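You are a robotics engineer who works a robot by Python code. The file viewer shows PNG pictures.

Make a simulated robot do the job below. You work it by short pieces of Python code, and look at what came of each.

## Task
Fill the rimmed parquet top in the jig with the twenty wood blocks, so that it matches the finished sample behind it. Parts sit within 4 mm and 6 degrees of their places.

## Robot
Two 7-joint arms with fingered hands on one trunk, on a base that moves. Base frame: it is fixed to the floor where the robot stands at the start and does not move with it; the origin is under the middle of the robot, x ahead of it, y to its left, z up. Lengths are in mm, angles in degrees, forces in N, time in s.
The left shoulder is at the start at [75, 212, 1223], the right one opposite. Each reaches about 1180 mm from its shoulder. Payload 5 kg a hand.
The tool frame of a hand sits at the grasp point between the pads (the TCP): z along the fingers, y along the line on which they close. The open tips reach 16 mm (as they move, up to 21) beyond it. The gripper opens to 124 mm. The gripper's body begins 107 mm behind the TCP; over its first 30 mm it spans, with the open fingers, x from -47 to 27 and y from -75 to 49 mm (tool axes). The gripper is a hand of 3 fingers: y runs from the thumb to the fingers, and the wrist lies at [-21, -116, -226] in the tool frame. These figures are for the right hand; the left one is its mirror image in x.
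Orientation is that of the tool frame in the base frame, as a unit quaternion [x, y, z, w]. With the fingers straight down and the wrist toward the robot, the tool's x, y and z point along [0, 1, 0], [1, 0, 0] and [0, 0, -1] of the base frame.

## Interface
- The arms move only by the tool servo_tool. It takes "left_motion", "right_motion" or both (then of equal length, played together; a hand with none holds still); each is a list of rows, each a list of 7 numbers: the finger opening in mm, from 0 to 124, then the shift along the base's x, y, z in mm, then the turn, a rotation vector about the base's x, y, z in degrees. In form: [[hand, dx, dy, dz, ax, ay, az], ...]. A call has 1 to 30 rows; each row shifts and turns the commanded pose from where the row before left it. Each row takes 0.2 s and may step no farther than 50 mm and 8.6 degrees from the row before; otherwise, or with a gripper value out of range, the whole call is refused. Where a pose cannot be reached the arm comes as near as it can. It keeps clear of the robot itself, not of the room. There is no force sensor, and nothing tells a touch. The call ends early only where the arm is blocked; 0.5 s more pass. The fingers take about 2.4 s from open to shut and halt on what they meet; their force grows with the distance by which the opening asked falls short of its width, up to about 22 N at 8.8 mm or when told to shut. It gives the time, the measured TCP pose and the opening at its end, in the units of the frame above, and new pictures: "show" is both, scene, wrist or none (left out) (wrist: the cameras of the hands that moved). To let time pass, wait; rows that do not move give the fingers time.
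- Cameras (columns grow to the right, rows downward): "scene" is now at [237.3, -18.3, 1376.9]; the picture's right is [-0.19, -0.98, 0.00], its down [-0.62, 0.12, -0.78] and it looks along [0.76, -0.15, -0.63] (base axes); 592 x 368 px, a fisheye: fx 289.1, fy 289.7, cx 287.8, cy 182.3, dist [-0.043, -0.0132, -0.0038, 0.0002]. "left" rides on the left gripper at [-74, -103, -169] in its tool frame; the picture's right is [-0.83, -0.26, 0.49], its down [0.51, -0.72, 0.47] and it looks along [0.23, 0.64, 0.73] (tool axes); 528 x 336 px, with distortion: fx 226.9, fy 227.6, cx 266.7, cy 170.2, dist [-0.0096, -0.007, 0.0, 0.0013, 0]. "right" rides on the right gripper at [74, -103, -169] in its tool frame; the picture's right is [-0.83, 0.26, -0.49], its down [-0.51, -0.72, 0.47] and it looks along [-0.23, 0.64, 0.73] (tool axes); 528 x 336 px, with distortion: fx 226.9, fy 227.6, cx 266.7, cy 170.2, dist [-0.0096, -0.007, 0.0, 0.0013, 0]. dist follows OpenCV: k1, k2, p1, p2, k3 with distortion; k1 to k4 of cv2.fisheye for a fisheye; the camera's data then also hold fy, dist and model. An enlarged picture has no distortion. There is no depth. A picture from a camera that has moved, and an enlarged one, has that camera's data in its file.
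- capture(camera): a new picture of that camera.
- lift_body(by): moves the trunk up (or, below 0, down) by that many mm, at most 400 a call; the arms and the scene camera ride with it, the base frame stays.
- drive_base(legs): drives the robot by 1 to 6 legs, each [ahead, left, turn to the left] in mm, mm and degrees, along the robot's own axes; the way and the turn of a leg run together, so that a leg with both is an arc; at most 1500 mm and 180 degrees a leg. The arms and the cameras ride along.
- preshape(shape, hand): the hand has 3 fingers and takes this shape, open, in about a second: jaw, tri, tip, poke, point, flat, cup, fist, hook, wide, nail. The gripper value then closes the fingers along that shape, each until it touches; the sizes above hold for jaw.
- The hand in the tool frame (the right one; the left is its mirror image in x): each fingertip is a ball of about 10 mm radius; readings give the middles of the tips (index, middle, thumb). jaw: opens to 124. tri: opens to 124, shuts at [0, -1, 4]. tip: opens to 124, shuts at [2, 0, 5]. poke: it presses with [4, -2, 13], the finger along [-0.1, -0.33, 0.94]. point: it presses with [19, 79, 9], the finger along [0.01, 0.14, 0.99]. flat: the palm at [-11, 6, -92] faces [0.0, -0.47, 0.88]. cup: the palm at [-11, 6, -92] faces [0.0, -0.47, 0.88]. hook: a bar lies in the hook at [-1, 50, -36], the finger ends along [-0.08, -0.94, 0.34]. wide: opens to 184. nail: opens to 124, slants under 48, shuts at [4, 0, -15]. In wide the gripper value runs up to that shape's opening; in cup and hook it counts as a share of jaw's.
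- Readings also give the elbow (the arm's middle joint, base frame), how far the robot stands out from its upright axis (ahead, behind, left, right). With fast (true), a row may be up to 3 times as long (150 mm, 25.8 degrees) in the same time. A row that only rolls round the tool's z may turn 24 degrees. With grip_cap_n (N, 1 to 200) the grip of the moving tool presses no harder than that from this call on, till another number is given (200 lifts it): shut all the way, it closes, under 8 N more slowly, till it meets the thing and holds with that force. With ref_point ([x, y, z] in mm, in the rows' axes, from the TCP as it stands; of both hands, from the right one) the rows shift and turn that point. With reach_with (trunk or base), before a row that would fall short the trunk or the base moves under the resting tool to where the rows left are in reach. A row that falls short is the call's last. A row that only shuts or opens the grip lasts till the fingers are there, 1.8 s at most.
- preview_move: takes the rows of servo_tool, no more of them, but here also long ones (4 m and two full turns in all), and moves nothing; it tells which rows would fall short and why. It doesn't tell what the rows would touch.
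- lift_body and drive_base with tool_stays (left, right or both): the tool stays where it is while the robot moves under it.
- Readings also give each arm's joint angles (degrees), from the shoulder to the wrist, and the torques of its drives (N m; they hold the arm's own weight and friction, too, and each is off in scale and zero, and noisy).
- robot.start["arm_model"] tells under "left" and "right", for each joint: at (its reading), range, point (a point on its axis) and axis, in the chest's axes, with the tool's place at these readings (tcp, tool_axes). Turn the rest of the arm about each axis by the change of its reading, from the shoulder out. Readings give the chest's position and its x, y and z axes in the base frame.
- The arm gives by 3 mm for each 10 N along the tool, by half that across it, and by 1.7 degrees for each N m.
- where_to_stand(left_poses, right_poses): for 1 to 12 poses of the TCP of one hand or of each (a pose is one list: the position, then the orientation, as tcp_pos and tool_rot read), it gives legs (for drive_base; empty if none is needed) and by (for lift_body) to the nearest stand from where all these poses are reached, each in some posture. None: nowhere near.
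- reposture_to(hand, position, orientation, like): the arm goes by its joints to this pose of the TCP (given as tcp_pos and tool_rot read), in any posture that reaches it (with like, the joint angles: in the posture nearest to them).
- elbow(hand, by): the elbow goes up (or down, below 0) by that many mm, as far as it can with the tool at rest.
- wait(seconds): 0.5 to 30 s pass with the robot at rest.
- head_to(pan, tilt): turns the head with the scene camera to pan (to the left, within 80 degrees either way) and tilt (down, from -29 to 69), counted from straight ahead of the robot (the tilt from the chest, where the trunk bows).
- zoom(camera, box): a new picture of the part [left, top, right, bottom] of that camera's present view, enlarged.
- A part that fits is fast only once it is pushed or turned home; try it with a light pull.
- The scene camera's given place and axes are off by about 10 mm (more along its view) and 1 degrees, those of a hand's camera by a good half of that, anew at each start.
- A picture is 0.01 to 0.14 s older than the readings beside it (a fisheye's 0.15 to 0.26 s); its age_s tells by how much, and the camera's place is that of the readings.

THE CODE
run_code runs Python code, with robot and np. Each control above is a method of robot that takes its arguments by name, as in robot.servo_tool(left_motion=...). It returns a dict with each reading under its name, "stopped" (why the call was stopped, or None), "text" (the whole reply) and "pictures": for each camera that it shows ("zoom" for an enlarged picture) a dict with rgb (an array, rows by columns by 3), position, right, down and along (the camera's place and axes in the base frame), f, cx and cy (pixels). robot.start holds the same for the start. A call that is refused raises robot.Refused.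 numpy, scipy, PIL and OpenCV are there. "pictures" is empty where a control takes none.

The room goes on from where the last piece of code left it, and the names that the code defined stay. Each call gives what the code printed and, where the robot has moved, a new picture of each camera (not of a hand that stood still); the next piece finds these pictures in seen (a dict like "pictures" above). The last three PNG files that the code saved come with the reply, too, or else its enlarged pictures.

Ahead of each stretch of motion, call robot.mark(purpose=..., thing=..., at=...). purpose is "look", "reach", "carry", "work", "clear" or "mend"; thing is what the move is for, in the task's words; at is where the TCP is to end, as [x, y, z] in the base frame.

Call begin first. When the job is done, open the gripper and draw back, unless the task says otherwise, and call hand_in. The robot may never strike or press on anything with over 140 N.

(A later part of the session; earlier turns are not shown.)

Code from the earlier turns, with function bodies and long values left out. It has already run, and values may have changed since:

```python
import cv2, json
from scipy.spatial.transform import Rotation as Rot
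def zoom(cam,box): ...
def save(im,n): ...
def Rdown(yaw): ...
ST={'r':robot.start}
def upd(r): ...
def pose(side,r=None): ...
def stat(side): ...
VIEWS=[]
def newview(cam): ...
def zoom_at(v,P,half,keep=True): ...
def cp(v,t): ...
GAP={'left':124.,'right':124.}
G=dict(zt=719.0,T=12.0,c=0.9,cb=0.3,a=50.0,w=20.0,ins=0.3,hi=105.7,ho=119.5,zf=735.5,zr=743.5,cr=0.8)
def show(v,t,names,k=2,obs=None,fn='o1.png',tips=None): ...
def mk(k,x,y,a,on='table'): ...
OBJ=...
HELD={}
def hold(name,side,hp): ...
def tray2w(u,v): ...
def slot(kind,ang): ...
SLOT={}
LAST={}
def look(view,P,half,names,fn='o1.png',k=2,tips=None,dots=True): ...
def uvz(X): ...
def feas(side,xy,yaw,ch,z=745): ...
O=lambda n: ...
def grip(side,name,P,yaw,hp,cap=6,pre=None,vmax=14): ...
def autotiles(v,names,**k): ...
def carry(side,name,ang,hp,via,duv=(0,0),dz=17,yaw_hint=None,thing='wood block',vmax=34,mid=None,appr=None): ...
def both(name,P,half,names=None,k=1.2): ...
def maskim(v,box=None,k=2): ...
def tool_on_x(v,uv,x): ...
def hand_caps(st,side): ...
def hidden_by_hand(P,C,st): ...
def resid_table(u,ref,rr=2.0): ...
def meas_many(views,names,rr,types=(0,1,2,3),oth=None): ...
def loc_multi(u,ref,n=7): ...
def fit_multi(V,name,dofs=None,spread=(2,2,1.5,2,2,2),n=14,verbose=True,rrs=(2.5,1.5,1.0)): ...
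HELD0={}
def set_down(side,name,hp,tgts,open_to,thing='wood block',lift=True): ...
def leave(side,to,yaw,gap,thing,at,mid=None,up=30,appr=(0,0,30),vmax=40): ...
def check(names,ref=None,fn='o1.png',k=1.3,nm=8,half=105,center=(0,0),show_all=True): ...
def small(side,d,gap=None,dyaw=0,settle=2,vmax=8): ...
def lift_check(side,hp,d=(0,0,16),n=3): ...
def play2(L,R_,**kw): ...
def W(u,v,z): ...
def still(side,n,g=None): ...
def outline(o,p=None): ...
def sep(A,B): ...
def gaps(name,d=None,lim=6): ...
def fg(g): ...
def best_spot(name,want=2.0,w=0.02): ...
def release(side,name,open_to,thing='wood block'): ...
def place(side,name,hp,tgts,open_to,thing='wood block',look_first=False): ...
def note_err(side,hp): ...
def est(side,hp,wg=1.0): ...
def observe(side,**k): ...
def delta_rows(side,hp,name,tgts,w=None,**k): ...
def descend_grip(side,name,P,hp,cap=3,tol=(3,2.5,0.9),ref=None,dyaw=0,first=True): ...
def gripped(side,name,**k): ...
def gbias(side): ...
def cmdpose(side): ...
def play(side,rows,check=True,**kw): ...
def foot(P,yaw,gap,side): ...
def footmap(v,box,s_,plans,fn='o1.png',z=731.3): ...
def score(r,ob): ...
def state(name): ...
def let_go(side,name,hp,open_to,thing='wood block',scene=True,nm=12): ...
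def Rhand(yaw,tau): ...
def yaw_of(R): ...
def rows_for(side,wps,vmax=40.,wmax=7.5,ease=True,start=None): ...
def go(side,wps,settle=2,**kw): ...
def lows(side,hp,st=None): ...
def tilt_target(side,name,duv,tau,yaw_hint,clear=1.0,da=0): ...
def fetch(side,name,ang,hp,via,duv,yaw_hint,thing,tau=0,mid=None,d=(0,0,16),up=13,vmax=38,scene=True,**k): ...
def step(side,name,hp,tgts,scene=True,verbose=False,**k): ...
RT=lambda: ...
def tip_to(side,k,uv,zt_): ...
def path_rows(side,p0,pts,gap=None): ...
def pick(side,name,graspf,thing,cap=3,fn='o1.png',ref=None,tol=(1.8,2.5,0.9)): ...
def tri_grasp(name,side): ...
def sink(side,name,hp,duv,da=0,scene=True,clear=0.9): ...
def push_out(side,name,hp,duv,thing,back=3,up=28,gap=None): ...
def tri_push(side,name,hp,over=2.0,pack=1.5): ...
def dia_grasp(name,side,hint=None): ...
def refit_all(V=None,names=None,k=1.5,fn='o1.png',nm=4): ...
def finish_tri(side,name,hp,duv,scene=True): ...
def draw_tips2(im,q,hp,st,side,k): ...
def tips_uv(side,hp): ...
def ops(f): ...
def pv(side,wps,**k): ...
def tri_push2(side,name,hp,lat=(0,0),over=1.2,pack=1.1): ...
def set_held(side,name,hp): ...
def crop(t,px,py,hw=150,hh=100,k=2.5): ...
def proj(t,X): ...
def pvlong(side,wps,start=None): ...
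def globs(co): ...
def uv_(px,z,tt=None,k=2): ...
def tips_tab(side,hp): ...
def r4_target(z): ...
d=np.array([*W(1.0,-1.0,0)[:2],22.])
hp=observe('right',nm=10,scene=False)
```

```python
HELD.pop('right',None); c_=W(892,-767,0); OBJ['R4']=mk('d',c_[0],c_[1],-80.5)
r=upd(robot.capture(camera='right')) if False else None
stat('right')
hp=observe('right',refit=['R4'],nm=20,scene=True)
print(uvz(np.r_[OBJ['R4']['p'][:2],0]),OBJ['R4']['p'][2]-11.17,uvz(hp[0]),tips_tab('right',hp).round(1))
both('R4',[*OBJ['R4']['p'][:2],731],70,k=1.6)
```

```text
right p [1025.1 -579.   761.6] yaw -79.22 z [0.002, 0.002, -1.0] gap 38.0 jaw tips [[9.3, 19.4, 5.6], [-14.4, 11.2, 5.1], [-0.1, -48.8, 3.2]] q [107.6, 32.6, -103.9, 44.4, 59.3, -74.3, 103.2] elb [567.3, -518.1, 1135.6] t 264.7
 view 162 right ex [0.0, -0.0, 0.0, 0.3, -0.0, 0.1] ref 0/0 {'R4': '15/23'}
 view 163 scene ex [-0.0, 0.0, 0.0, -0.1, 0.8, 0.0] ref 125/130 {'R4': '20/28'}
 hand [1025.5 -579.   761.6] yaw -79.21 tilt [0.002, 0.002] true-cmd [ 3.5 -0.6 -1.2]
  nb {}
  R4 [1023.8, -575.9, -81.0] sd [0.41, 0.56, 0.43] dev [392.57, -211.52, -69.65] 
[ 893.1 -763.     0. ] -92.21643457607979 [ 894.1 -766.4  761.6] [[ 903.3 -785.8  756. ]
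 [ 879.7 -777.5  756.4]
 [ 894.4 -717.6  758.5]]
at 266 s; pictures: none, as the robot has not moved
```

View /workdir/runs/start0/o1.png

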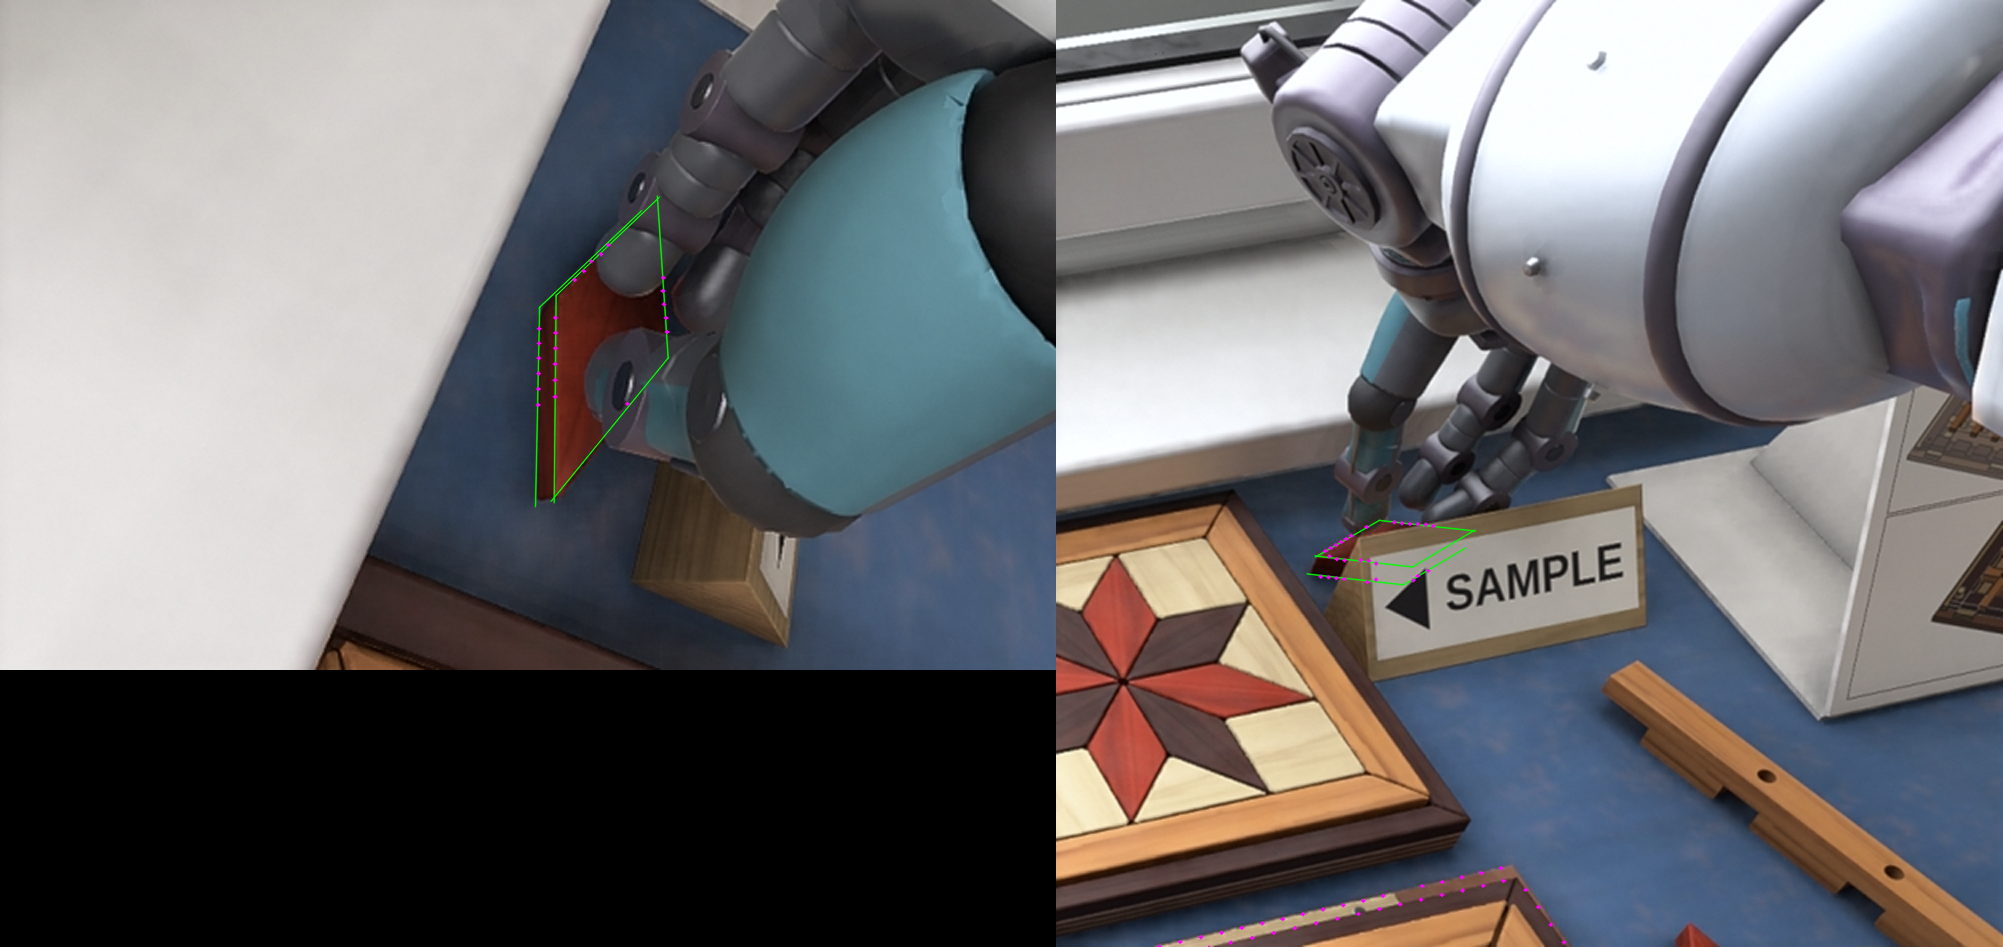

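```python
DV=np.array([[45.0,0],[0,18.8],[-45.0,0],[0,-18.8]])
def r2(a): c,s_=np.cos(np.radians(a)),np.sin(np.radians(a)); return np.array([[c,-s_],[s_,c]])
def closest(V,p):
    best=None
    for i in range(len(V)):
        a,b=V[i],V[(i+1)%len(V)]; t_=np.clip((p-a)@(b-a)/((b-a)@(b-a)),0,1); q_=a+t_*(b-a); dd=np.linalg.norm(p-q_)
        if best is None or dd<best[0]: best=(dd,q_)
    return best
def simpush(x,path,c=24,mu=0.9,rb=9.5,ds=0.2):
    x=np.array(x,float); p=np.array(path[0],float); log=[]
    for tgt_ in path[1:]:
        tgt_=np.array(tgt_,float); n_=int(np.linalg.norm(tgt_-p)/ds)+1; vp=(tgt_-p)/n_
        for _ in range(n_):
            p=p+vp; V=x[:2]+DV@r2(x[2]).T; dd,q_=closest(V,p)
            if dd>=rb: continue
            n=(q_-p)/dd; t_=np.array([-n[1],n[0]]); r_=q_-x[:2]; J=np.array([[1,0,-r_[1]],[0,1,r_[0]]]); A=np.diag([1,1,1/c**2]); M=J@A@J.T
            pen=rb-dd; want=n*pen+t_*(vp@t_); f_=np.linalg.solve(M,want)
            if abs(f_@t_)>mu*(f_@n): f_=n+np.sign(f_@t_)*mu*t_; f_*=pen/(n@M@f_)
            tw=A@J.T@f_; x+=[tw[0],tw[1],np.degrees(tw[2])]
        V=x[:2]+DV@r2(x[2]).T; log.append((p.round(0).tolist(),x.round(1).tolist(),'umin %.0f umax %.0f'%(V[:,0].min(),V[:,0].max()),'from tip %.0f'%np.linalg.norm(closest(V,p)[1]-V[0])))
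    return log
x0=(893.1,-763,87.8)
for path in([(878,-722),(890,-725),(902,-731),(912,-739),(919,-749)],[(877,-724),(888,-728),(900,-733),(910,-742),(917,-753)],[(878,-722),(892,-724),(905,-729),(914,-738),(919,-750)]):
    for c in(20,32):
        print(c); [print('  ',l) for l in simpush(x0,path,c=c)]
```

```text
20
   ([890.0, -725.0], [895.0, -765.0, 78.0], 'umin 877 umax 913', 'from tip 12')
   ([902.0, -731.0], [897.7, -769.1, 61.8], 'umin 876 umax 919', 'from tip 14')
   ([912.0, -739.0], [899.7, -773.3, 45.6], 'umin 868 umax 931', 'from tip 17')
   ([919.0, -749.0], [900.5, -778.4, 30.0], 'umin 862 umax 939', 'from tip 19')
32
   ([890.0, -725.0], [896.7, -765.0, 80.7], 'umin 878 umax 915', 'from tip 11')
   ([902.0, -731.0], [902.0, -770.2, 69.5], 'umin 884 umax 920', 'from tip 13')
   ([912.0, -739.0], [906.2, -776.5, 58.9], 'umin 883 umax 929', 'from tip 15')
   ([919.0, -749.0], [908.5, -784.4, 49.4], 'umin 879 umax 938', 'from tip 16')
20
   ([888.0, -728.0], [895.1, -765.8, 79.0], 'umin 877 umax 914', 'from tip 14')
   ([900.0, -733.0], [898.3, -769.5, 62.7], 'umin 878 umax 919', 'from tip 17')
   ([910.0, -742.0], [900.3, -775.4, 45.9], 'umin 869 umax 932', 'from tip 19')
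   ([917.0, -753.0], [901.0, -781.9, 29.4], 'umin 862 umax 940', 'from tip 22')
32
   ([888.0, -728.0], [896.6, -765.8, 81.6], 'umin 878 umax 915', 'from tip 14')
   ([900.0, -733.0], [902.4, -770.4, 70.6], 'umin 885 umax 920', 'from tip 15')
   ([910.0, -742.0], [907.0, -778.1, 60.1], 'umin 885 umax 929', 'from tip 17')
   ([917.0, -753.0], [909.5, -787.5, 50.8], 'umin 881 umax 938', 'from tip 19')
20
   ([892.0, -724.0], [895.4, -764.2, 75.8], 'umin 877 umax 914', 'from tip 11')
   ([905.0, -729.0], [898.6, -766.7, 58.4], 'umin 875 umax 922', 'from tip 14')
   ([914.0, -738.0], [900.0, -771.6, 42.6], 'umin 867 umax 933', 'from tip 17')
   ([919.0, -750.0], [899.1, -778.5, 27.1], 'umin 859 umax 939', 'from tip 19')
32
   ([892.0, -724.0], [897.4, -764.4, 79.1], 'umin 879 umax 916', 'from tip 11')
   ([905.0, -729.0], [903.2, -768.2, 66.9], 'umin 886 umax 921', 'from tip 13')
   ([914.0, -738.0], [906.7, -775.3, 56.7], 'umin 882 umax 931', 'from tip 15')
   ([919.0, -750.0], [907.4, -785.1, 47.9], 'umin 877 umax 938', 'from tip 16')
at 266 s; pictures: none, as the robot has not moved
```

```python
ims=[]
for vid in(156,157,159):
    v_=VIEWS[vid]; b_=cp(v_,v_['base']); im=cv2.resize(v_['base']['rgb'][:180,:300],None,fx=2.2,fy=2.2,interpolation=cv2.INTER_CUBIC)
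    for (u_,z_),col in[((1070,782),(255,0,0)),((1050,805),(0,200,0)),((1050,870),(0,0,255))]:
        pts=proj(b_,[W(u_,vv,z_) for vv in np.arange(-1000,-640,20.)])*2.2
        for p_ in pts:
            if abs(p_).max()<2000: cv2.circle(im,(int(p_[0]),int(p_[1])),2,col,-1)
    ims.append(im)
save(np.hstack(ims),'o1.png')
```

```text
at 266 s; pictures: o1.png
```

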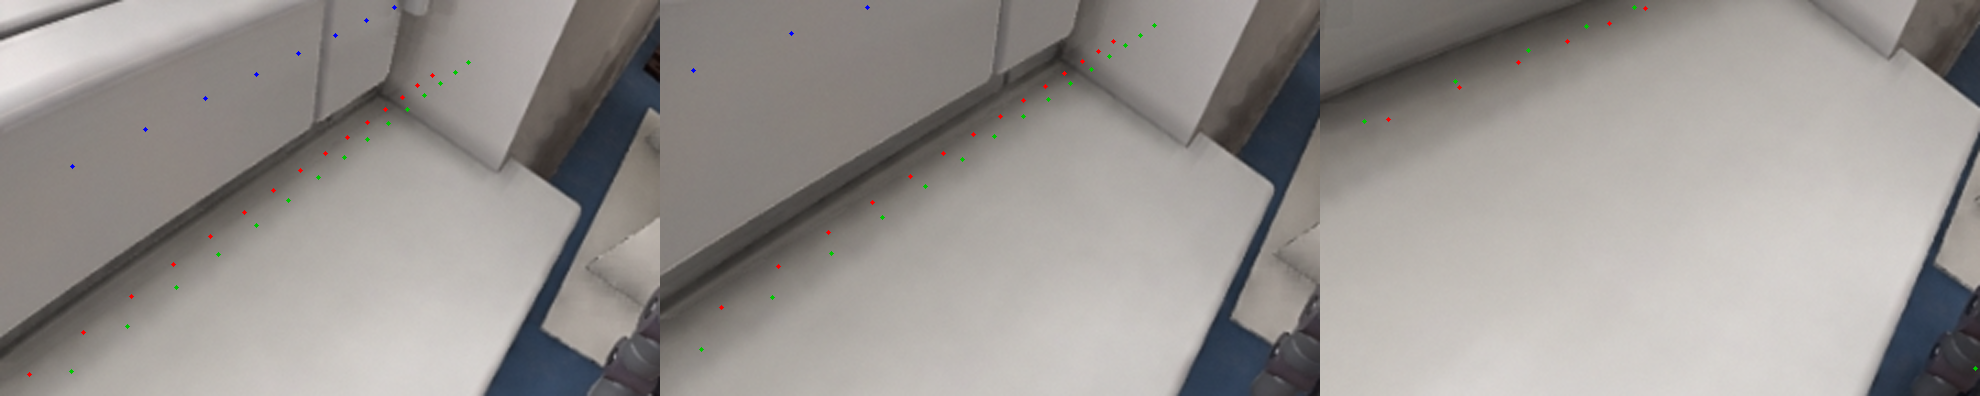

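```python
def thumb_pose(T,psi,g,z):
    yw_=psi+11.17; q_=W(T[0],T[1],0)+(11.2+g/2)*np.array([np.cos(np.radians(yw_)),np.sin(np.radians(yw_)),0]); q_[2]=z; return q_,yw_
q0,y0=thumb_pose((879.5,-719.5),-77,84,738.5)
robot.mark(purpose='mend',thing='red diamond block: turn it behind the sign so that its sides can be gripped',at=q0.tolist())
d=q0-hp[0]; d[2]=-6; dy=y0-yaw_of(hp[1])
rows=[[g_,*map(float,d*k_),0,0,float(dy*k_)] for g_,k_ in((30.,0.15),(55.,0.3),(75.,0.35),(84.,0.2))]+still('right',3,84.)
play('right',rows); stat('right')
hp=observe('right',refit=['R4'],nm=12,scene=False)
print(uvz(np.r_[OBJ['R4']['p'][:2],0]),OBJ['R4']['p'][2]-11.17,uvz(hp[0]),tips_tab('right',hp).round(1))
look(LAST['V'][0],[*OBJ['R4']['p'][:2],731],70,['R4'],'o1.png',k=2)
```

```text
moved [-1.7 -3.6 -4.3] asked [-1.5 -5.  -6. ] off cmd [2.9 0.8 0.5]
right p [1023.4 -582.6  757.3] yaw -65.63 z [-0.001, -0.004, -1.0] gap 75.4 jaw tips [[9.2, 47.9, 5.2], [-15.7, 48.5, 5.0], [-0.1, -49.8, 3.6]] q [108.4, 36.8, -106.0, 51.0, 57.4, -66.5, 95.8] elb [549.3, -548.9, 1144.5] t 268.4
 view 164 right ex [0.0, -0.0, -0.0, 0.0, -0.3, -1.1] ref 0/0 {'R4': '47/50'}
 hand [1023.5 -582.8  756.1] yaw -65.63 tilt [-0.001, -0.003] true-cmd [ 3.   0.6 -0.7]
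  nb {}
  R4 [1023.8, -575.1, -80.3] sd [0.91, 0.9, 0.19] dev [392.71, -210.78, -68.92] 
[ 893.3 -762.2    0. ] -91.4923399053482 [ 891.5 -769.7  756.1] [[ 911.4 -814.3  751. ]
 [ 887.3 -820.5  751.2]
 [ 880.  -721.3  752.3]]
at 268 s; pictures: scene, right, o1.png
```

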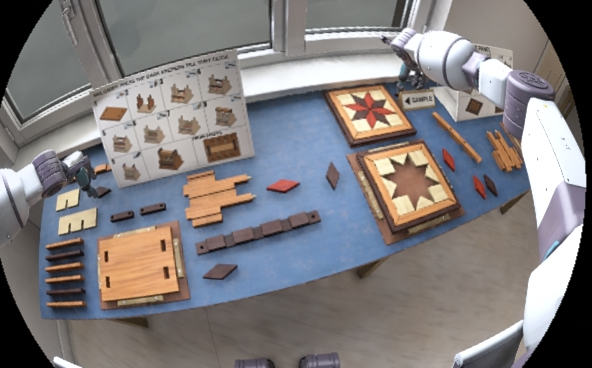

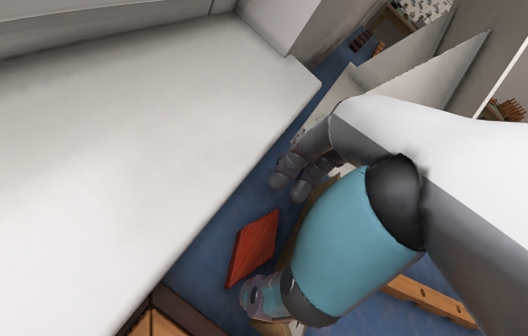

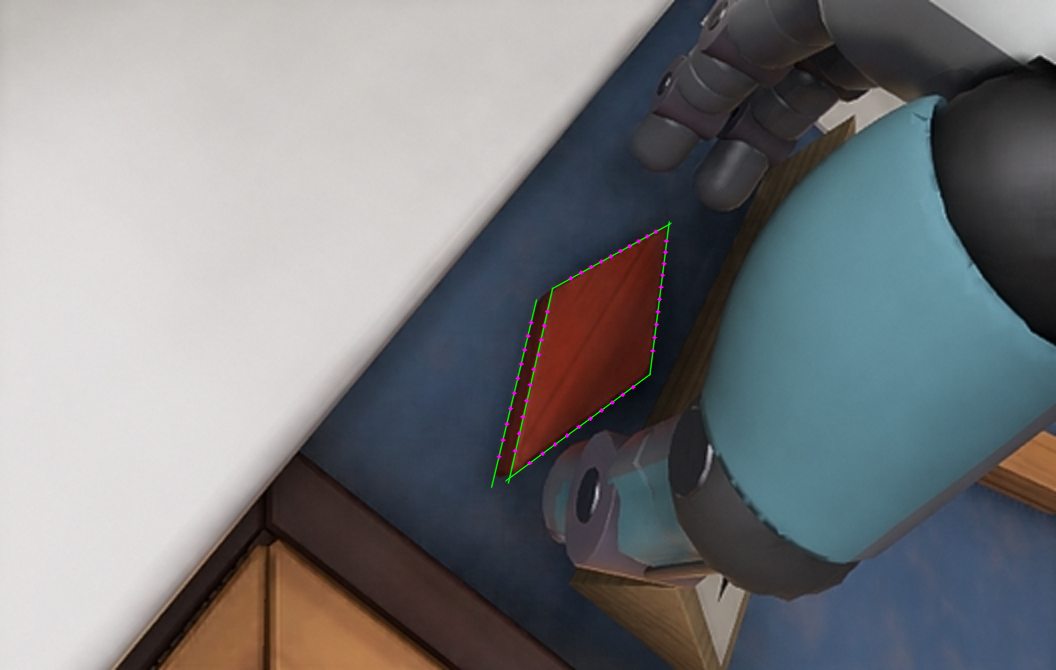

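```python
def thumb_rows(hp,pts,g=84.,z=738.0,vm=5.0):
    p=hp[0].copy(); y=yaw_of(hp[1]); rows=[]
    for T,psi,*zz in pts:
        q_,yw_=thumb_pose(T,psi,g,zz[0] if zz else z); n_=max(1,int(np.ceil(max(np.linalg.norm(q_-p)/(vm if not zz else 7),abs(yw_-y)/3.0))))
        rows+=[[g,*map(float,(q_-p)/n_),0,0,float((yw_-y)/n_)]]*n_; p,y=q_,yw_
    return rows
rows=thumb_rows(hp,[((879.6,-720),-76.8,738.0),((890,-723),-82),((902,-728.5),-88)])
play('right',rows+still('right',2,84.)); stat('right')
c_=W(899.5,-767,0); OBJ['R4']=mk('d',c_[0],c_[1],66+11.17)
v=newview('right'); t=zoom_at(v,W(900,-767,731),75); save(cv2.resize(t['rgb'],None,fx=2,fy=2,interpolation=cv2.INTER_CUBIC),'o1.png')
```

```text
moved [ 13.9  -8.5 -18.9] asked [ 14.7  -9.  -18.1] off cmd [ 2.2  1.3 -0.3]
right p [1037.3 -591.1  738.4] yaw -76.90 z [-0.004, -0.0, -1.0] gap 83.9 jaw tips [[8.9, 50.9, 4.5], [-16.0, 51.8, 5.1], [0.3, -53.0, 3.8]] q [105.2, 29.4, -103.2, 36.0, 59.7, -69.5, 97.7] elb [575.8, -494.1, 1116.1] t 270.3
at 270 s; pictures: scene, right, o1.png
```

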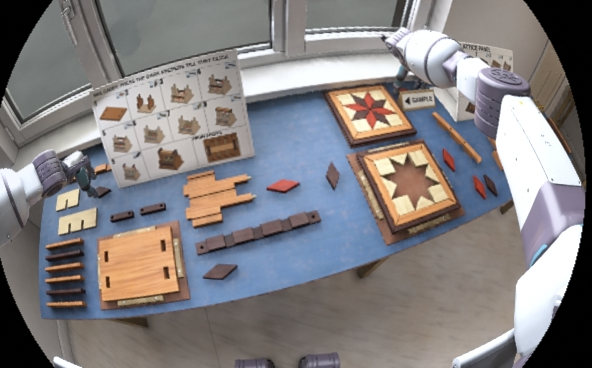

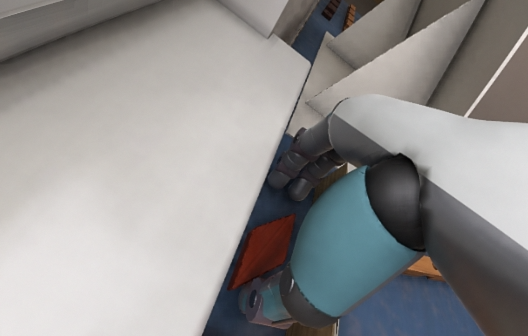

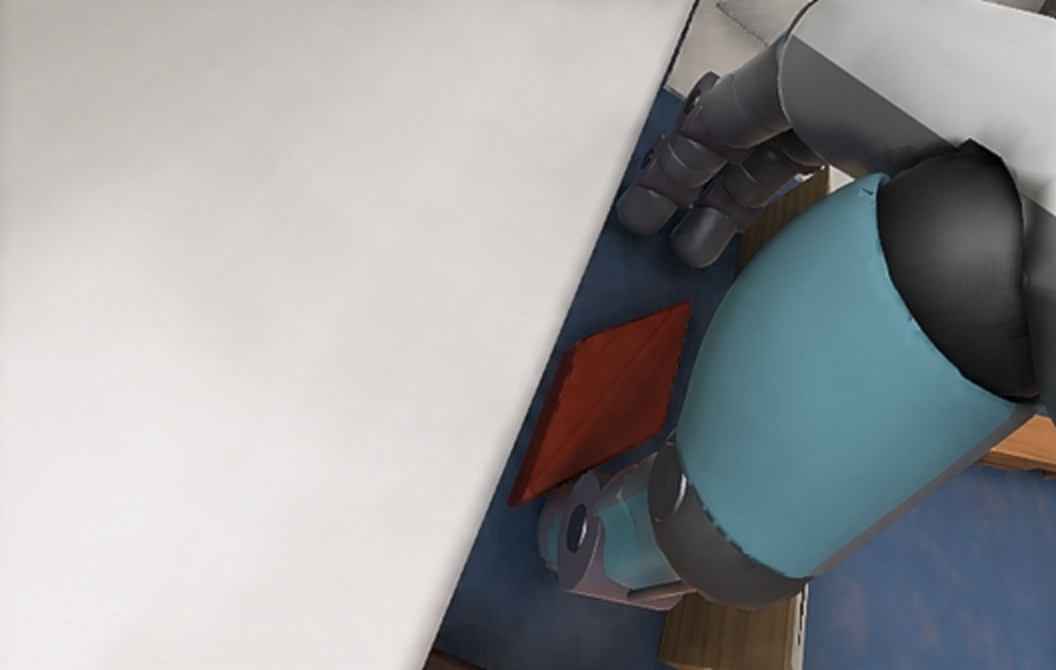

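```python
tc=cp(v,t)
a_=uv_((691,302),731.5,tc); b_=uv_((520,503),731.5,tc); print(a_,b_)
cc=(a_+b_)/2; ang=np.degrees(np.arctan2(*(b_-a_)[[1,0]])); c_=W(cc[0],cc[1],0); OBJ['R4']=mk('d',c_[0],c_[1],ang+11.17)
def r4():
    o=OBJ['R4']['p']; return (*uvz(np.r_[o[:2],0])[:2].round(1),round((o[2]-11.17)%180,1))
hp=observe('right',refit=['R4'],nm=12,scene=False)
print(r4(),uvz(hp[0]),tips_tab('right',hp).round(1))
for c in(20,24,28,32): print(c,simpush((893.3,-762.2,88.5),[(879.6,-720),(890,-723),tuple(tips_tab('right',hp)[2,:2])],c=c)[-1])
look(LAST['V'][0],[*OBJ['R4']['p'][:2],731],70,['R4'],'o1.png',k=1.5)
```

```text
[ 885.  -808.   731.5] [ 918.2 -726.2  731.5]
 view 166 right ex [0.1, -0.0, -0.0, -0.1, -0.0, -1.4] ref 0/0 {'R4': '36/40'}
 hand [1037.3 -590.9  736.9] yaw -76.91 tilt [-0.003, 0.001] true-cmd [ 2.2  1.5 -1.8]
  nb {}
  R4 [1033.3, -577.9, 79.5] sd [0.9, 0.89, 0.2] dev [401.47, -215.33, -89.08] 
(np.float64(902.0), np.float64(-766.8), np.float64(68.4)) [ 903.5 -780.4  736.9] [[ 914.1 -830.9  732.3]
 [ 889.2 -832.7  731.8]
 [ 902.  -727.4  733.2]]
20 ([902.0, -727.0], [897.7, -766.9, 63.9], 'umin 878 umax 917', 'from tip 12')
24 ([902.0, -727.0], [899.1, -767.3, 66.4], 'umin 881 umax 917', 'from tip 12')
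28 ([902.0, -727.0], [900.4, -767.6, 68.7], 'umin 883 umax 918', 'from tip 11')
32 ([902.0, -727.0], [901.7, -767.9, 70.8], 'umin 884 umax 919', 'from tip 11')
at 270 s; pictures: o1.png
```

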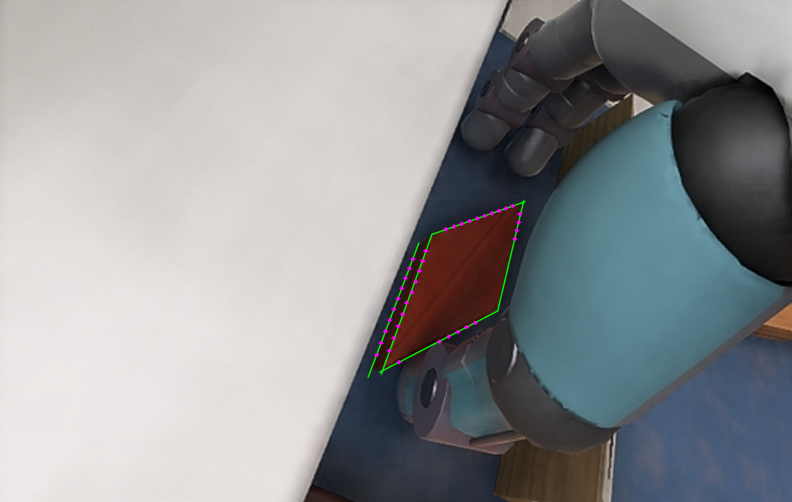

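```python
x0=(902.0,-766.8,68.4)
for path in([(902,-727.4),(911,-734),(917,-744),(919,-756),(918,-768),(915,-778)],[(902,-727.4),(912,-733),(918,-742),(919.5,-754),(917,-766),(912,-776)],[(902,-727.4),(910,-735),(915,-746),(916,-758),(915,-770),(913,-780)]):
    print(); [print('  ',l) for l in simpush(x0,path,c=28,rb=10.3)]
```

```text
([911.0, -734.0], [905.3, -771.7, 57.6], 'umin 881 umax 929', 'from tip 15')
   ([917.0, -744.0], [906.5, -779.4, 47.7], 'umin 876 umax 937', 'from tip 17')
   ([919.0, -756.0], [904.9, -789.1, 39.4], 'umin 870 umax 940', 'from tip 19')
   ([918.0, -768.0], [901.2, -798.9, 32.5], 'umin 863 umax 939', 'from tip 20')
   ([915.0, -778.0], [896.6, -807.4, 27.7], 'umin 857 umax 936', 'from tip 21')

   ([912.0, -733.0], [905.9, -770.6, 56.9], 'umin 881 umax 930', 'from tip 15')
   ([918.0, -742.0], [907.4, -777.3, 47.4], 'umin 877 umax 938', 'from tip 17')
   ([919.0, -754.0], [905.4, -787.1, 39.5], 'umin 871 umax 940', 'from tip 18')
   ([917.0, -766.0], [900.8, -797.4, 33.9], 'umin 863 umax 938', 'from tip 19')
   ([912.0, -776.0], [895.1, -806.3, 30.7], 'umin 856 umax 934', 'from tip 21')

   ([910.0, -735.0], [904.6, -772.9, 58.3], 'umin 881 umax 928', 'from tip 15')
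   ([915.0, -746.0], [905.1, -781.8, 49.0], 'umin 876 umax 935', 'from tip 17')
   ([916.0, -758.0], [902.9, -791.8, 41.8], 'umin 869 umax 936', 'from tip 18')
   ([915.0, -770.0], [899.3, -801.8, 35.3], 'umin 863 umax 936', 'from tip 19')
   ([913.0, -780.0], [895.4, -810.2, 30.0], 'umin 856 umax 934', 'from tip 20')
at 270 s; pictures: none, as the robot has not moved
```

```python
def thumb_rows2(hp,pts,z,vm=5.0):
    p=hp[0].copy(); y=yaw_of(hp[1]); g0=GAP['right']; rows=[]
    for T,psi,g in pts:
        q_,yw_=thumb_pose(T,psi,g,z); n_=max(1,int(np.ceil(max(np.linalg.norm(q_-p)/vm,abs(yw_-y)/3.0))))
        rows+=[[float(g0+(g-g0)*(i+1)/n_),*map(float,(q_-p)/n_),0,0,float((yw_-y)/n_)] for i in range(n_)]; p,y,g0=q_,yw_,g
    return rows
rows=thumb_rows2(hp,[((911,-734),-91.5,84),((916.5,-744),-94,84),((918.5,-756),-95,84),((918,-764),-95,84)],hp[0][2]+0.5)
print(len(rows),robot.preview_move(right_motion=rows)['text'])
```

```text
10 right hand would fall short: row 8 (row 8: the arm is stretched; short by 4.0 mm and 0.0 degrees; the last pose is in reach with the trunk moved by -50.0 mm; with reach_with the robot looks for a place from which the rows are in reach)
right fingertips at the last pose, as now bent (base frame): [[1070.0, -674.0, 732.0], [1045.0, -678.0, 732.0], [1049.0, -572.0, 733.0]]
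at 270 s; pictures: scene
```

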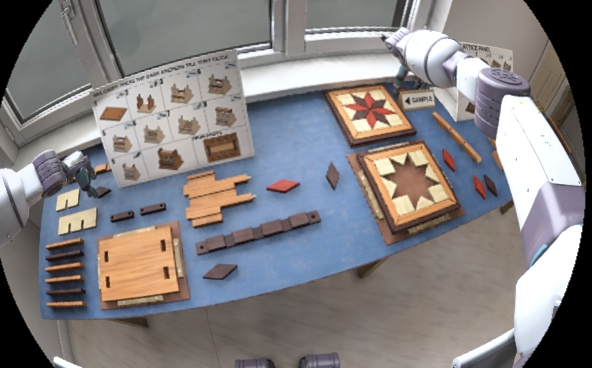

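```python
for pts in([((911,-734),-90.5,80),((916.5,-744),-92.5,72),((918,-756),-94,64),((917.5,-764),-94,60)],
           [((910.5,-734),-90,80),((915.5,-744),-91,72),((917,-756),-92,64),((916.5,-765),-92,60)]):
    rows=thumb_rows2(hp,pts,hp[0][2]+0.5)
    print(len(rows),robot.preview_move(right_motion=rows)['text'])
    print(simpush(x0,[(902,-727.4)]+[p_[0] for p_ in pts],c=28,rb=10.3))
    for T,psi,g_ in pts:
        yv=np.array([np.cos(np.radians(psi)),np.sin(np.radians(psi))]); xv=np.array([-yv[1],yv[0]]); print('   idx',np.array(T)+(g_+21)*yv+9*xv,'mid',np.array(T)+(g_+21)*yv-16*xv)
```

```text
8 right hand would fall short: row 7 (row 7: the arm is stretched; short by 4.0 mm and 0.0 degrees; the last pose is in reach with the trunk moved by -50.0 mm; with reach_with the robot looks for a place from which the rows are in reach)
right fingertips at the last pose, as now bent (base frame): [[1069.0, -662.0, 732.0], [1045.0, -666.0, 732.0], [1047.0, -560.0, 733.0]]
[([911.0, -734.0], [905.3, -771.7, 57.6], 'umin 881 umax 929', 'from tip 15'), ([917.0, -744.0], [906.2, -779.5, 48.2], 'umin 876 umax 936', 'from tip 17'), ([918.0, -756.0], [904.3, -789.4, 40.4], 'umin 870 umax 939', 'from tip 18'), ([918.0, -764.0], [902.0, -796.0, 35.8], 'umin 866 umax 938', 'from tip 19')]
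   idx [ 919.1 -835.1] mid [ 894.1 -834.9]
   idx [ 921.4 -837.3] mid [ 896.5 -836.2]
   idx [ 921.  -841.4] mid [ 896.1 -839.7]
   idx [ 920.8 -845.4] mid [ 895.9 -843.7]
8 every row is in reach
right fingertips at the last pose, as now bent (base frame): [[1072.0, -662.0, 732.0], [1047.0, -667.0, 732.0], [1046.0, -561.0, 733.0]]
[([910.0, -734.0], [905.0, -771.8, 58.1], 'umin 881 umax 929', 'from tip 15'), ([916.0, -744.0], [905.7, -779.8, 49.2], 'umin 876 umax 935', 'from tip 17'), ([917.0, -756.0], [903.8, -789.7, 41.6], 'umin 870 umax 937', 'from tip 18'), ([916.0, -765.0], [901.3, -797.2, 36.5], 'umin 865 umax 937', 'from tip 19')]
   idx [ 919.5 -835. ] mid [ 894.5 -835. ]
   idx [ 922.9 -837.1] mid [ 897.9 -836.7]
   idx [ 923.  -841.3] mid [ 898.  -840.4]
   idx [ 922.7 -846.3] mid [ 897.7 -845.4]
at 270 s; pictures: scene
```

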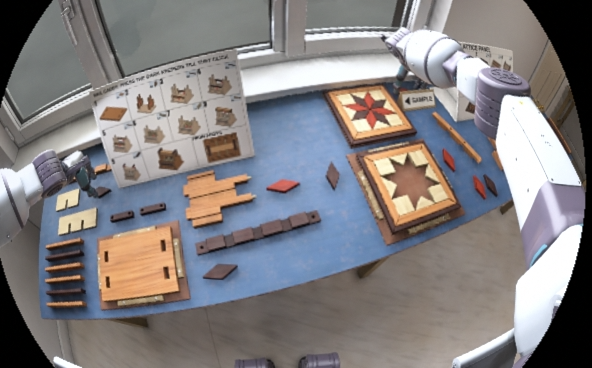

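```python
pts=[((910.5,-734),-90.5,80),((916,-744),-92.5,72),((918,-756),-93.5,64),((917.5,-766),-93.5,60)]
rows=thumb_rows2(hp,pts,hp[0][2]+1.0); rv=W(0,1,0)*-4.0
for i,k_ in enumerate((0.3,0.3,0.25,0.15)): rows[i][4]+=float(rv[0]*k_); rows[i][5]+=float(rv[1]*k_)
print(len(rows),robot.preview_move(right_motion=rows)['text']); print(np.array(rows).round(1))
print(simpush(x0,[(902,-727.4)]+[p_[0] for p_ in pts],c=28,rb=10.3))
```

```text
8 every row is in reach
right fingertips at the last pose, as now bent (base frame): [[1071.0, -664.0, 734.0], [1046.0, -668.0, 732.0], [1048.0, -562.0, 734.0]]
[[82.   3.8 -1.6  0.5  0.2 -1.2 -1.2]
 [80.   3.8 -1.6  0.5  0.2 -1.2 -1.2]
 [76.   2.5 -2.5  0.   0.2 -1.  -1. ]
 [72.   2.5 -2.5  0.   0.1 -0.6 -1. ]
 [68.   1.5 -3.8  0.   0.   0.  -0.5]
 [64.   1.5 -3.8  0.   0.   0.  -0.5]
 [62.   0.6 -4.   0.   0.   0.   0. ]
 [60.   0.6 -4.   0.   0.   0.   0. ]]
[([910.0, -734.0], [905.0, -771.8, 58.1], 'umin 881 umax 929', 'from tip 15'), ([916.0, -744.0], [906.0, -779.7, 48.7], 'umin 876 umax 936', 'from tip 17'), ([918.0, -756.0], [904.4, -789.4, 40.5], 'umin 870 umax 939', 'from tip 18'), ([918.0, -766.0], [901.6, -797.7, 34.7], 'umin 865 umax 939', 'from tip 19')]
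at 270 s; pictures: scene
```

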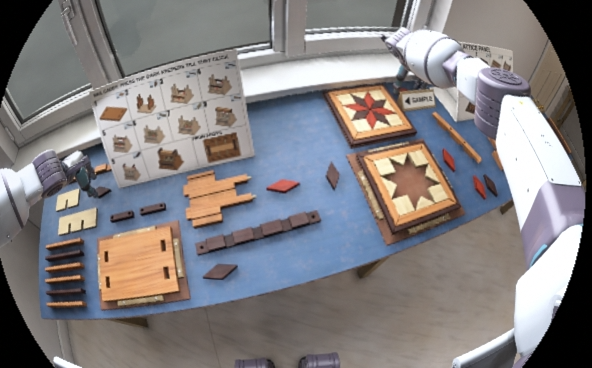

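```python
for i,g_ in enumerate((80.5,77,73.5,70,66.5,63,59.5,59.5)): rows[i][0]=g_
robot.mark(purpose='mend',thing='red diamond block: turn it behind the sign so that its sides can be gripped',at=(hp[0]+np.array(rows)[:,1:4].sum(0)).tolist())
play('right',rows+still('right',2,59.5)); stat('right')
c_=W(901.6,-797.7,0); OBJ['R4']=mk('d',c_[0],c_[1],34.7+11.17)
v=newview('right'); t=zoom_at(v,W(900,-790,731),65); show(v,t,['R4'],k=2)
print(tips_tab('right',pose('right')).round(1))
```

```text
moved [ 16.2 -23.5   0.2] asked [ 16.7 -23.7   1. ] off cmd [ 1.7  1.4 -1.1]
right p [1053.5 -614.6  738.6] yaw -82.08 z [0.072, 0.009, -0.997] gap 59.1 jaw tips [[9.5, 39.5, 4.9], [-16.0, 39.6, 4.7], [0.0, -40.0, 3.8]] q [103.7, 26.1, -100.9, 26.2, 60.0, -66.5, 98.4] elb [584.2, -468.6, 1103.1] t 272.6
[[ 922.3 -846.7  734.4]
 [ 896.9 -845.4  732.8]
 [ 917.3 -766.8  734.8]]
at 273 s; pictures: scene, right, o1.png
```

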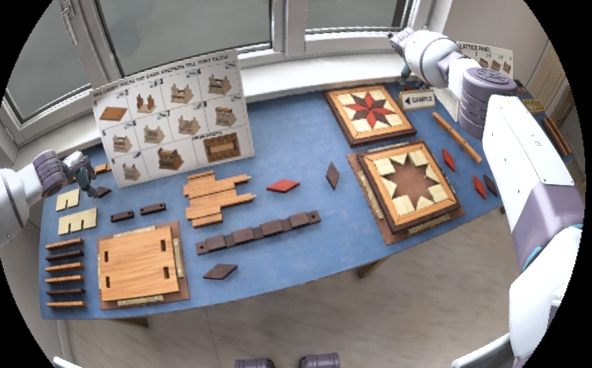

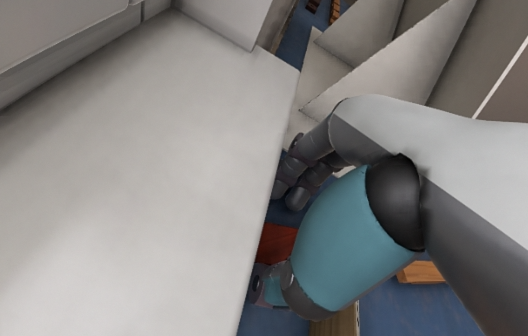

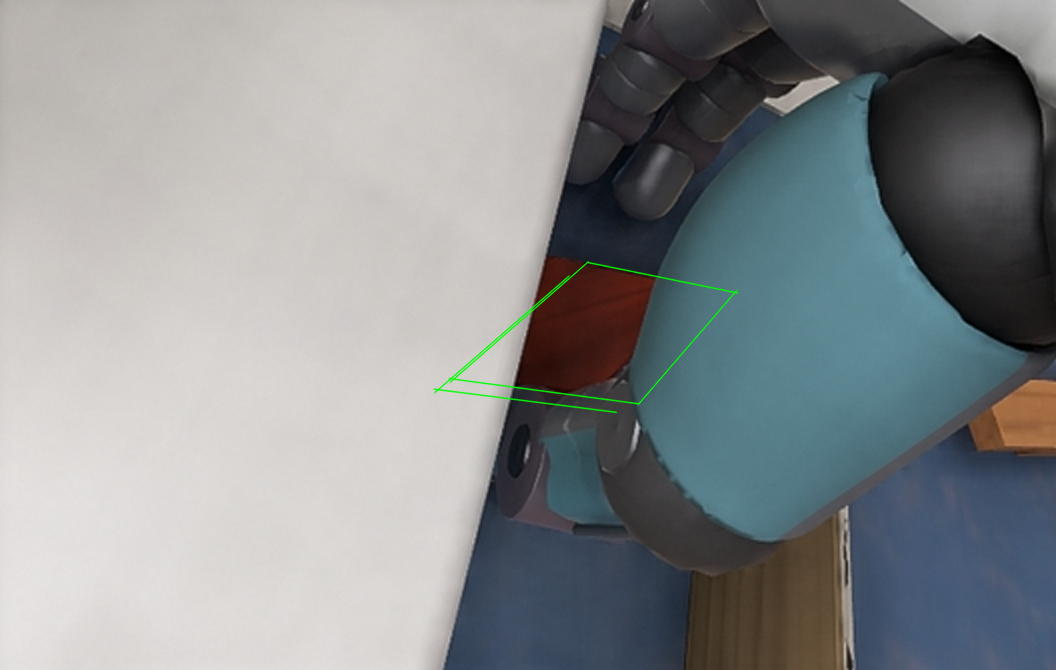

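```python
tc=cp(v,t)
pp=[uv_(p_,731.3,tc) for p_ in[(547,257),(600,265),(654,277),(520,385),(532,318)]]
for p_ in pp: print(p_.round(1))
print(np.degrees(np.arctan2(*(pp[0]-pp[2])[[1,0]])))
t2=zoom('right',[235,205,315,285]); v['tiles'].append(t2)
s=newview('scene'); t3=zoom_at(s,W(905,-790,740),70)
a_=cv2.resize(np.clip(t2['rgb'].astype(float)*1.8,0,255).astype(np.uint8),None,fx=1.6,fy=1.6,interpolation=cv2.INTER_CUBIC); b_=cv2.resize(t3['rgb'],None,fx=1.4,fy=1.4,interpolation=cv2.INTER_CUBIC)
h_=max(a_.shape[0],b_.shape[0]); save(np.hstack([np.pad(x_,((0,h_-x_.shape[0]),(0,0),(0,0))) for x_ in(a_,b_)]),'o1.png')
```

```text
[ 923.8 -809.2  731.3]
[ 908.4 -813.3  731.3]
[ 891.6 -816.7  731.3]
[ 922.7 -775.7  731.3]
[ 923.8 -792.1  731.3]
13.025766095361407
at 273 s; pictures: o1.png
```

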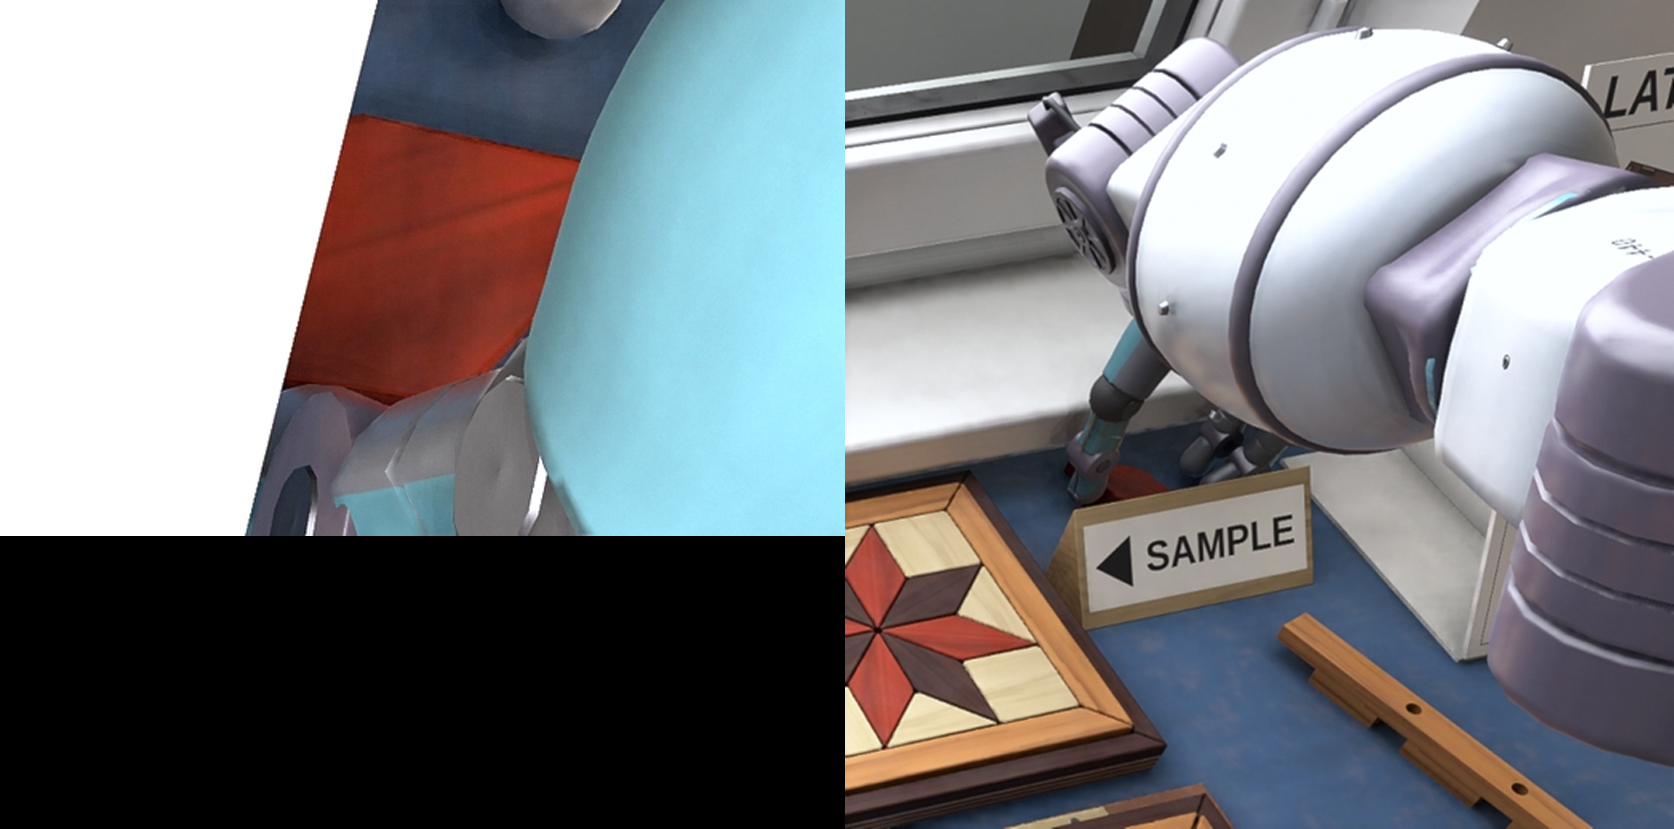

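```python
c_=W(911,-794.3,0); OBJ['R4']=mk('d',c_[0],c_[1],35.5+11.17)
hp=pose('right'); hp=(hp[0]+[0,0,-1.2],hp[1])
q_,yw_=thumb_pose((901.5,-764.5),-83,49,G['zt']+17.6)
Rt=Rdown(yw_); rvec=np.degrees(Rot.from_matrix(Rt@hp[1].T).as_rotvec()); d=q_-hp[0]; print(d,rvec,uvz(q_))
robot.mark(purpose='reach',thing='red diamond block behind the sign',at=q_.tolist())
b=W(0,2.0,0)
rows=[[59.5,*map(float,d*0.2+b),*map(float,rvec*0.1)],[56.,*map(float,d*0.3),*map(float,rvec*0.25)],[52.5,*map(float,d*0.3-b*0.5),*map(float,rvec*0.35)],[49.,*map(float,d*0.2-b*0.5),*map(float,rvec*0.3)]]
play('right',rows+still('right',2,49.)); stat('right')
hp=observe('right',refit=['R4'],nm=20,scene=False)
print(r4(),uvz(hp[0]),tips_tab('right',hp).round(1))
look(LAST['V'][0],[*OBJ['R4']['p'][:2],731],55,['R4'],'o1.png',k=2)
```

```text
[-9.8  5.3 -0.5] [-0.9  4.  10.2] [ 906.1 -799.6  736.9]
   moved [-8.6  3.8 -1.9] asked [-9.8  5.3 -0.5] off cmd [ 2.9 -0.1 -2.6]
right p [1044.9 -610.8  736.7] yaw -72.05 z [-0.004, -0.003, -1.0] gap 48.2 jaw tips [[9.1, 32.3, 4.7], [-15.3, 35.0, 4.8], [-0.3, -35.2, 4.5]] q [105.4, 29.9, -104.7, 34.0, 61.1, -64.9, 92.1] elb [573.4, -498.0, 1119.1] t 274.1
 view 169 right ex [0.0, 0.0, -0.0, -0.6, 0.6, -0.1] ref 0/0 {'R4': '20/25'}
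 hand [1044.1 -610.1  736.6] yaw -72.08 tilt [-0.004, -0.002] true-cmd [ 2.1  0.7 -2.7]
  nb {}
  R4 [1049.0, -604.1, 45.4] sd [0.92, 0.94, 0.42] dev [411.86, -244.08, 56.84] 
(np.float64(912.4), np.float64(-795.5), np.float64(34.3)) [ 906.4 -800.5  736.6] [[ 919.3 -831.5  731.8]
 [ 895.3 -837.   731.9]
 [ 902.  -765.5  732.1]]
at 274 s; pictures: scene, right, o1.png
```

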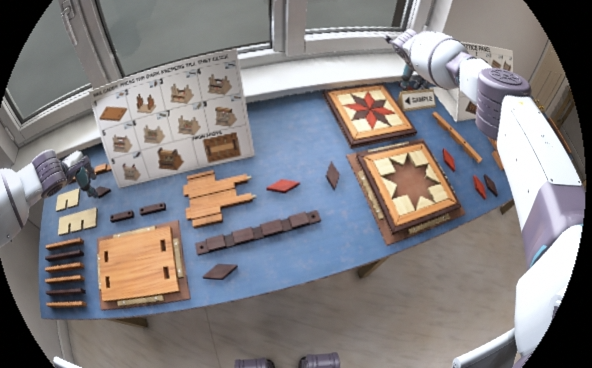

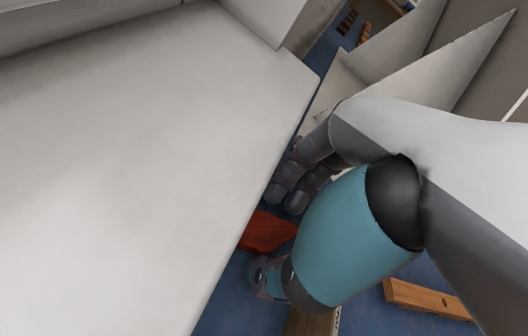

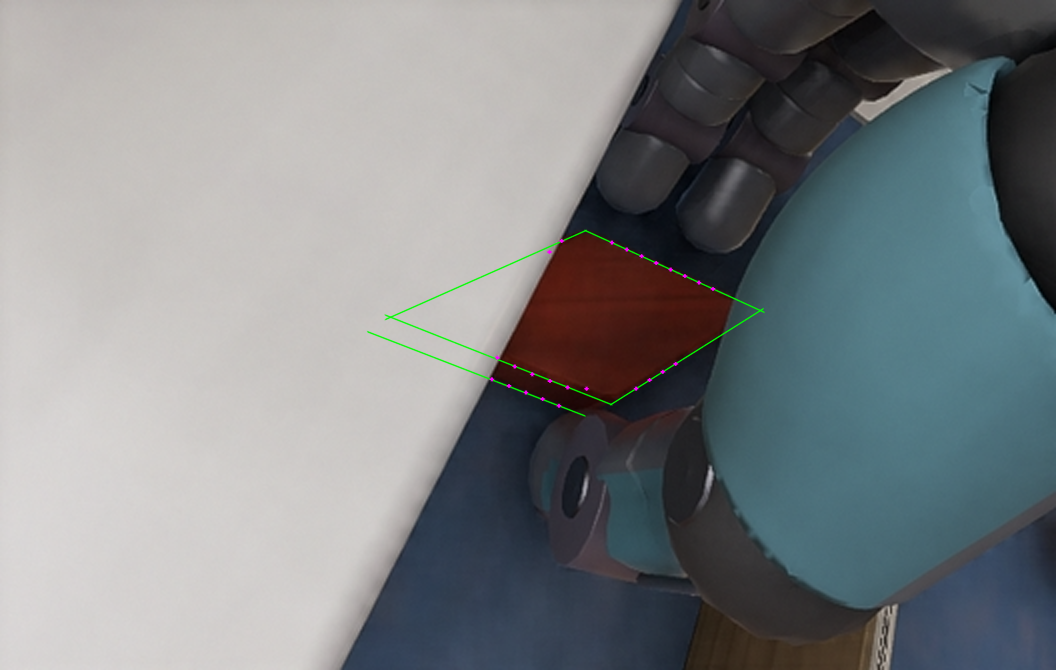

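```python
d=-pose('right')[1][:,1]*3.0; d[2]=0.3
play('right',[[44.,*map(float,d),0,0,0],[0.,0,0,0,0,0,0],[0.,0,0,0,0,0,0]],grip_cap_n=3); stat('right')
OBJ['R4']['p'][2]-=3
hp=observe('right',refit=['R4'],nm=20,scene=False)
hold('R4','right',hp); HELD0['R4']=HELD['right']
print(r4(),uvz(hp[0]),tips_tab('right',hp).round(1),HELD['right'][1])
look(LAST['V'][0],[*OBJ['R4']['p'][:2],731],55,['R4'],'o1.png',k=2)
```

```text
moved [-1.1  1.5 -0.6] asked [-0.9  2.9  0.3] off cmd [ 2.8 -1.4 -3.5]
right p [1043.8 -609.3  736.1] yaw -72.05 z [-0.004, -0.003, -1.0] gap 31.7 jaw tips [[8.2, 24.0, 5.0], [-14.7, 25.8, 5.0], [-0.1, -27.0, 3.8]] q [105.5, 29.9, -104.7, 34.5, 61.0, -65.2, 92.5] elb [572.1, -496.7, 1117.9] t 275.6
 view 170 right ex [0.1, -0.0, -0.0, 0.0, 0.5, -0.3] ref 0/0 {'R4': '13/17'}
 hand [1043.8 -608.7  735.7] yaw -72.07 tilt [-0.004, -0.002] true-cmd [ 2.7 -0.8 -3.8]
  nb {}
  R4 [1049.0, -605.1, 44.3] sd [0.92, 0.95, 0.57] dev [411.63, -245.08, 55.75] 
(np.float64(912.2), np.float64(-796.5), np.float64(33.2)) [ 906.4 -799.   735.7] [[ 917.3 -821.9  730.7]
 [ 894.8 -826.4  730.8]
 [ 903.1 -772.2  731.9]] [ 6.1 -1.8 16.4]
at 276 s; pictures: scene, right, o1.png
```

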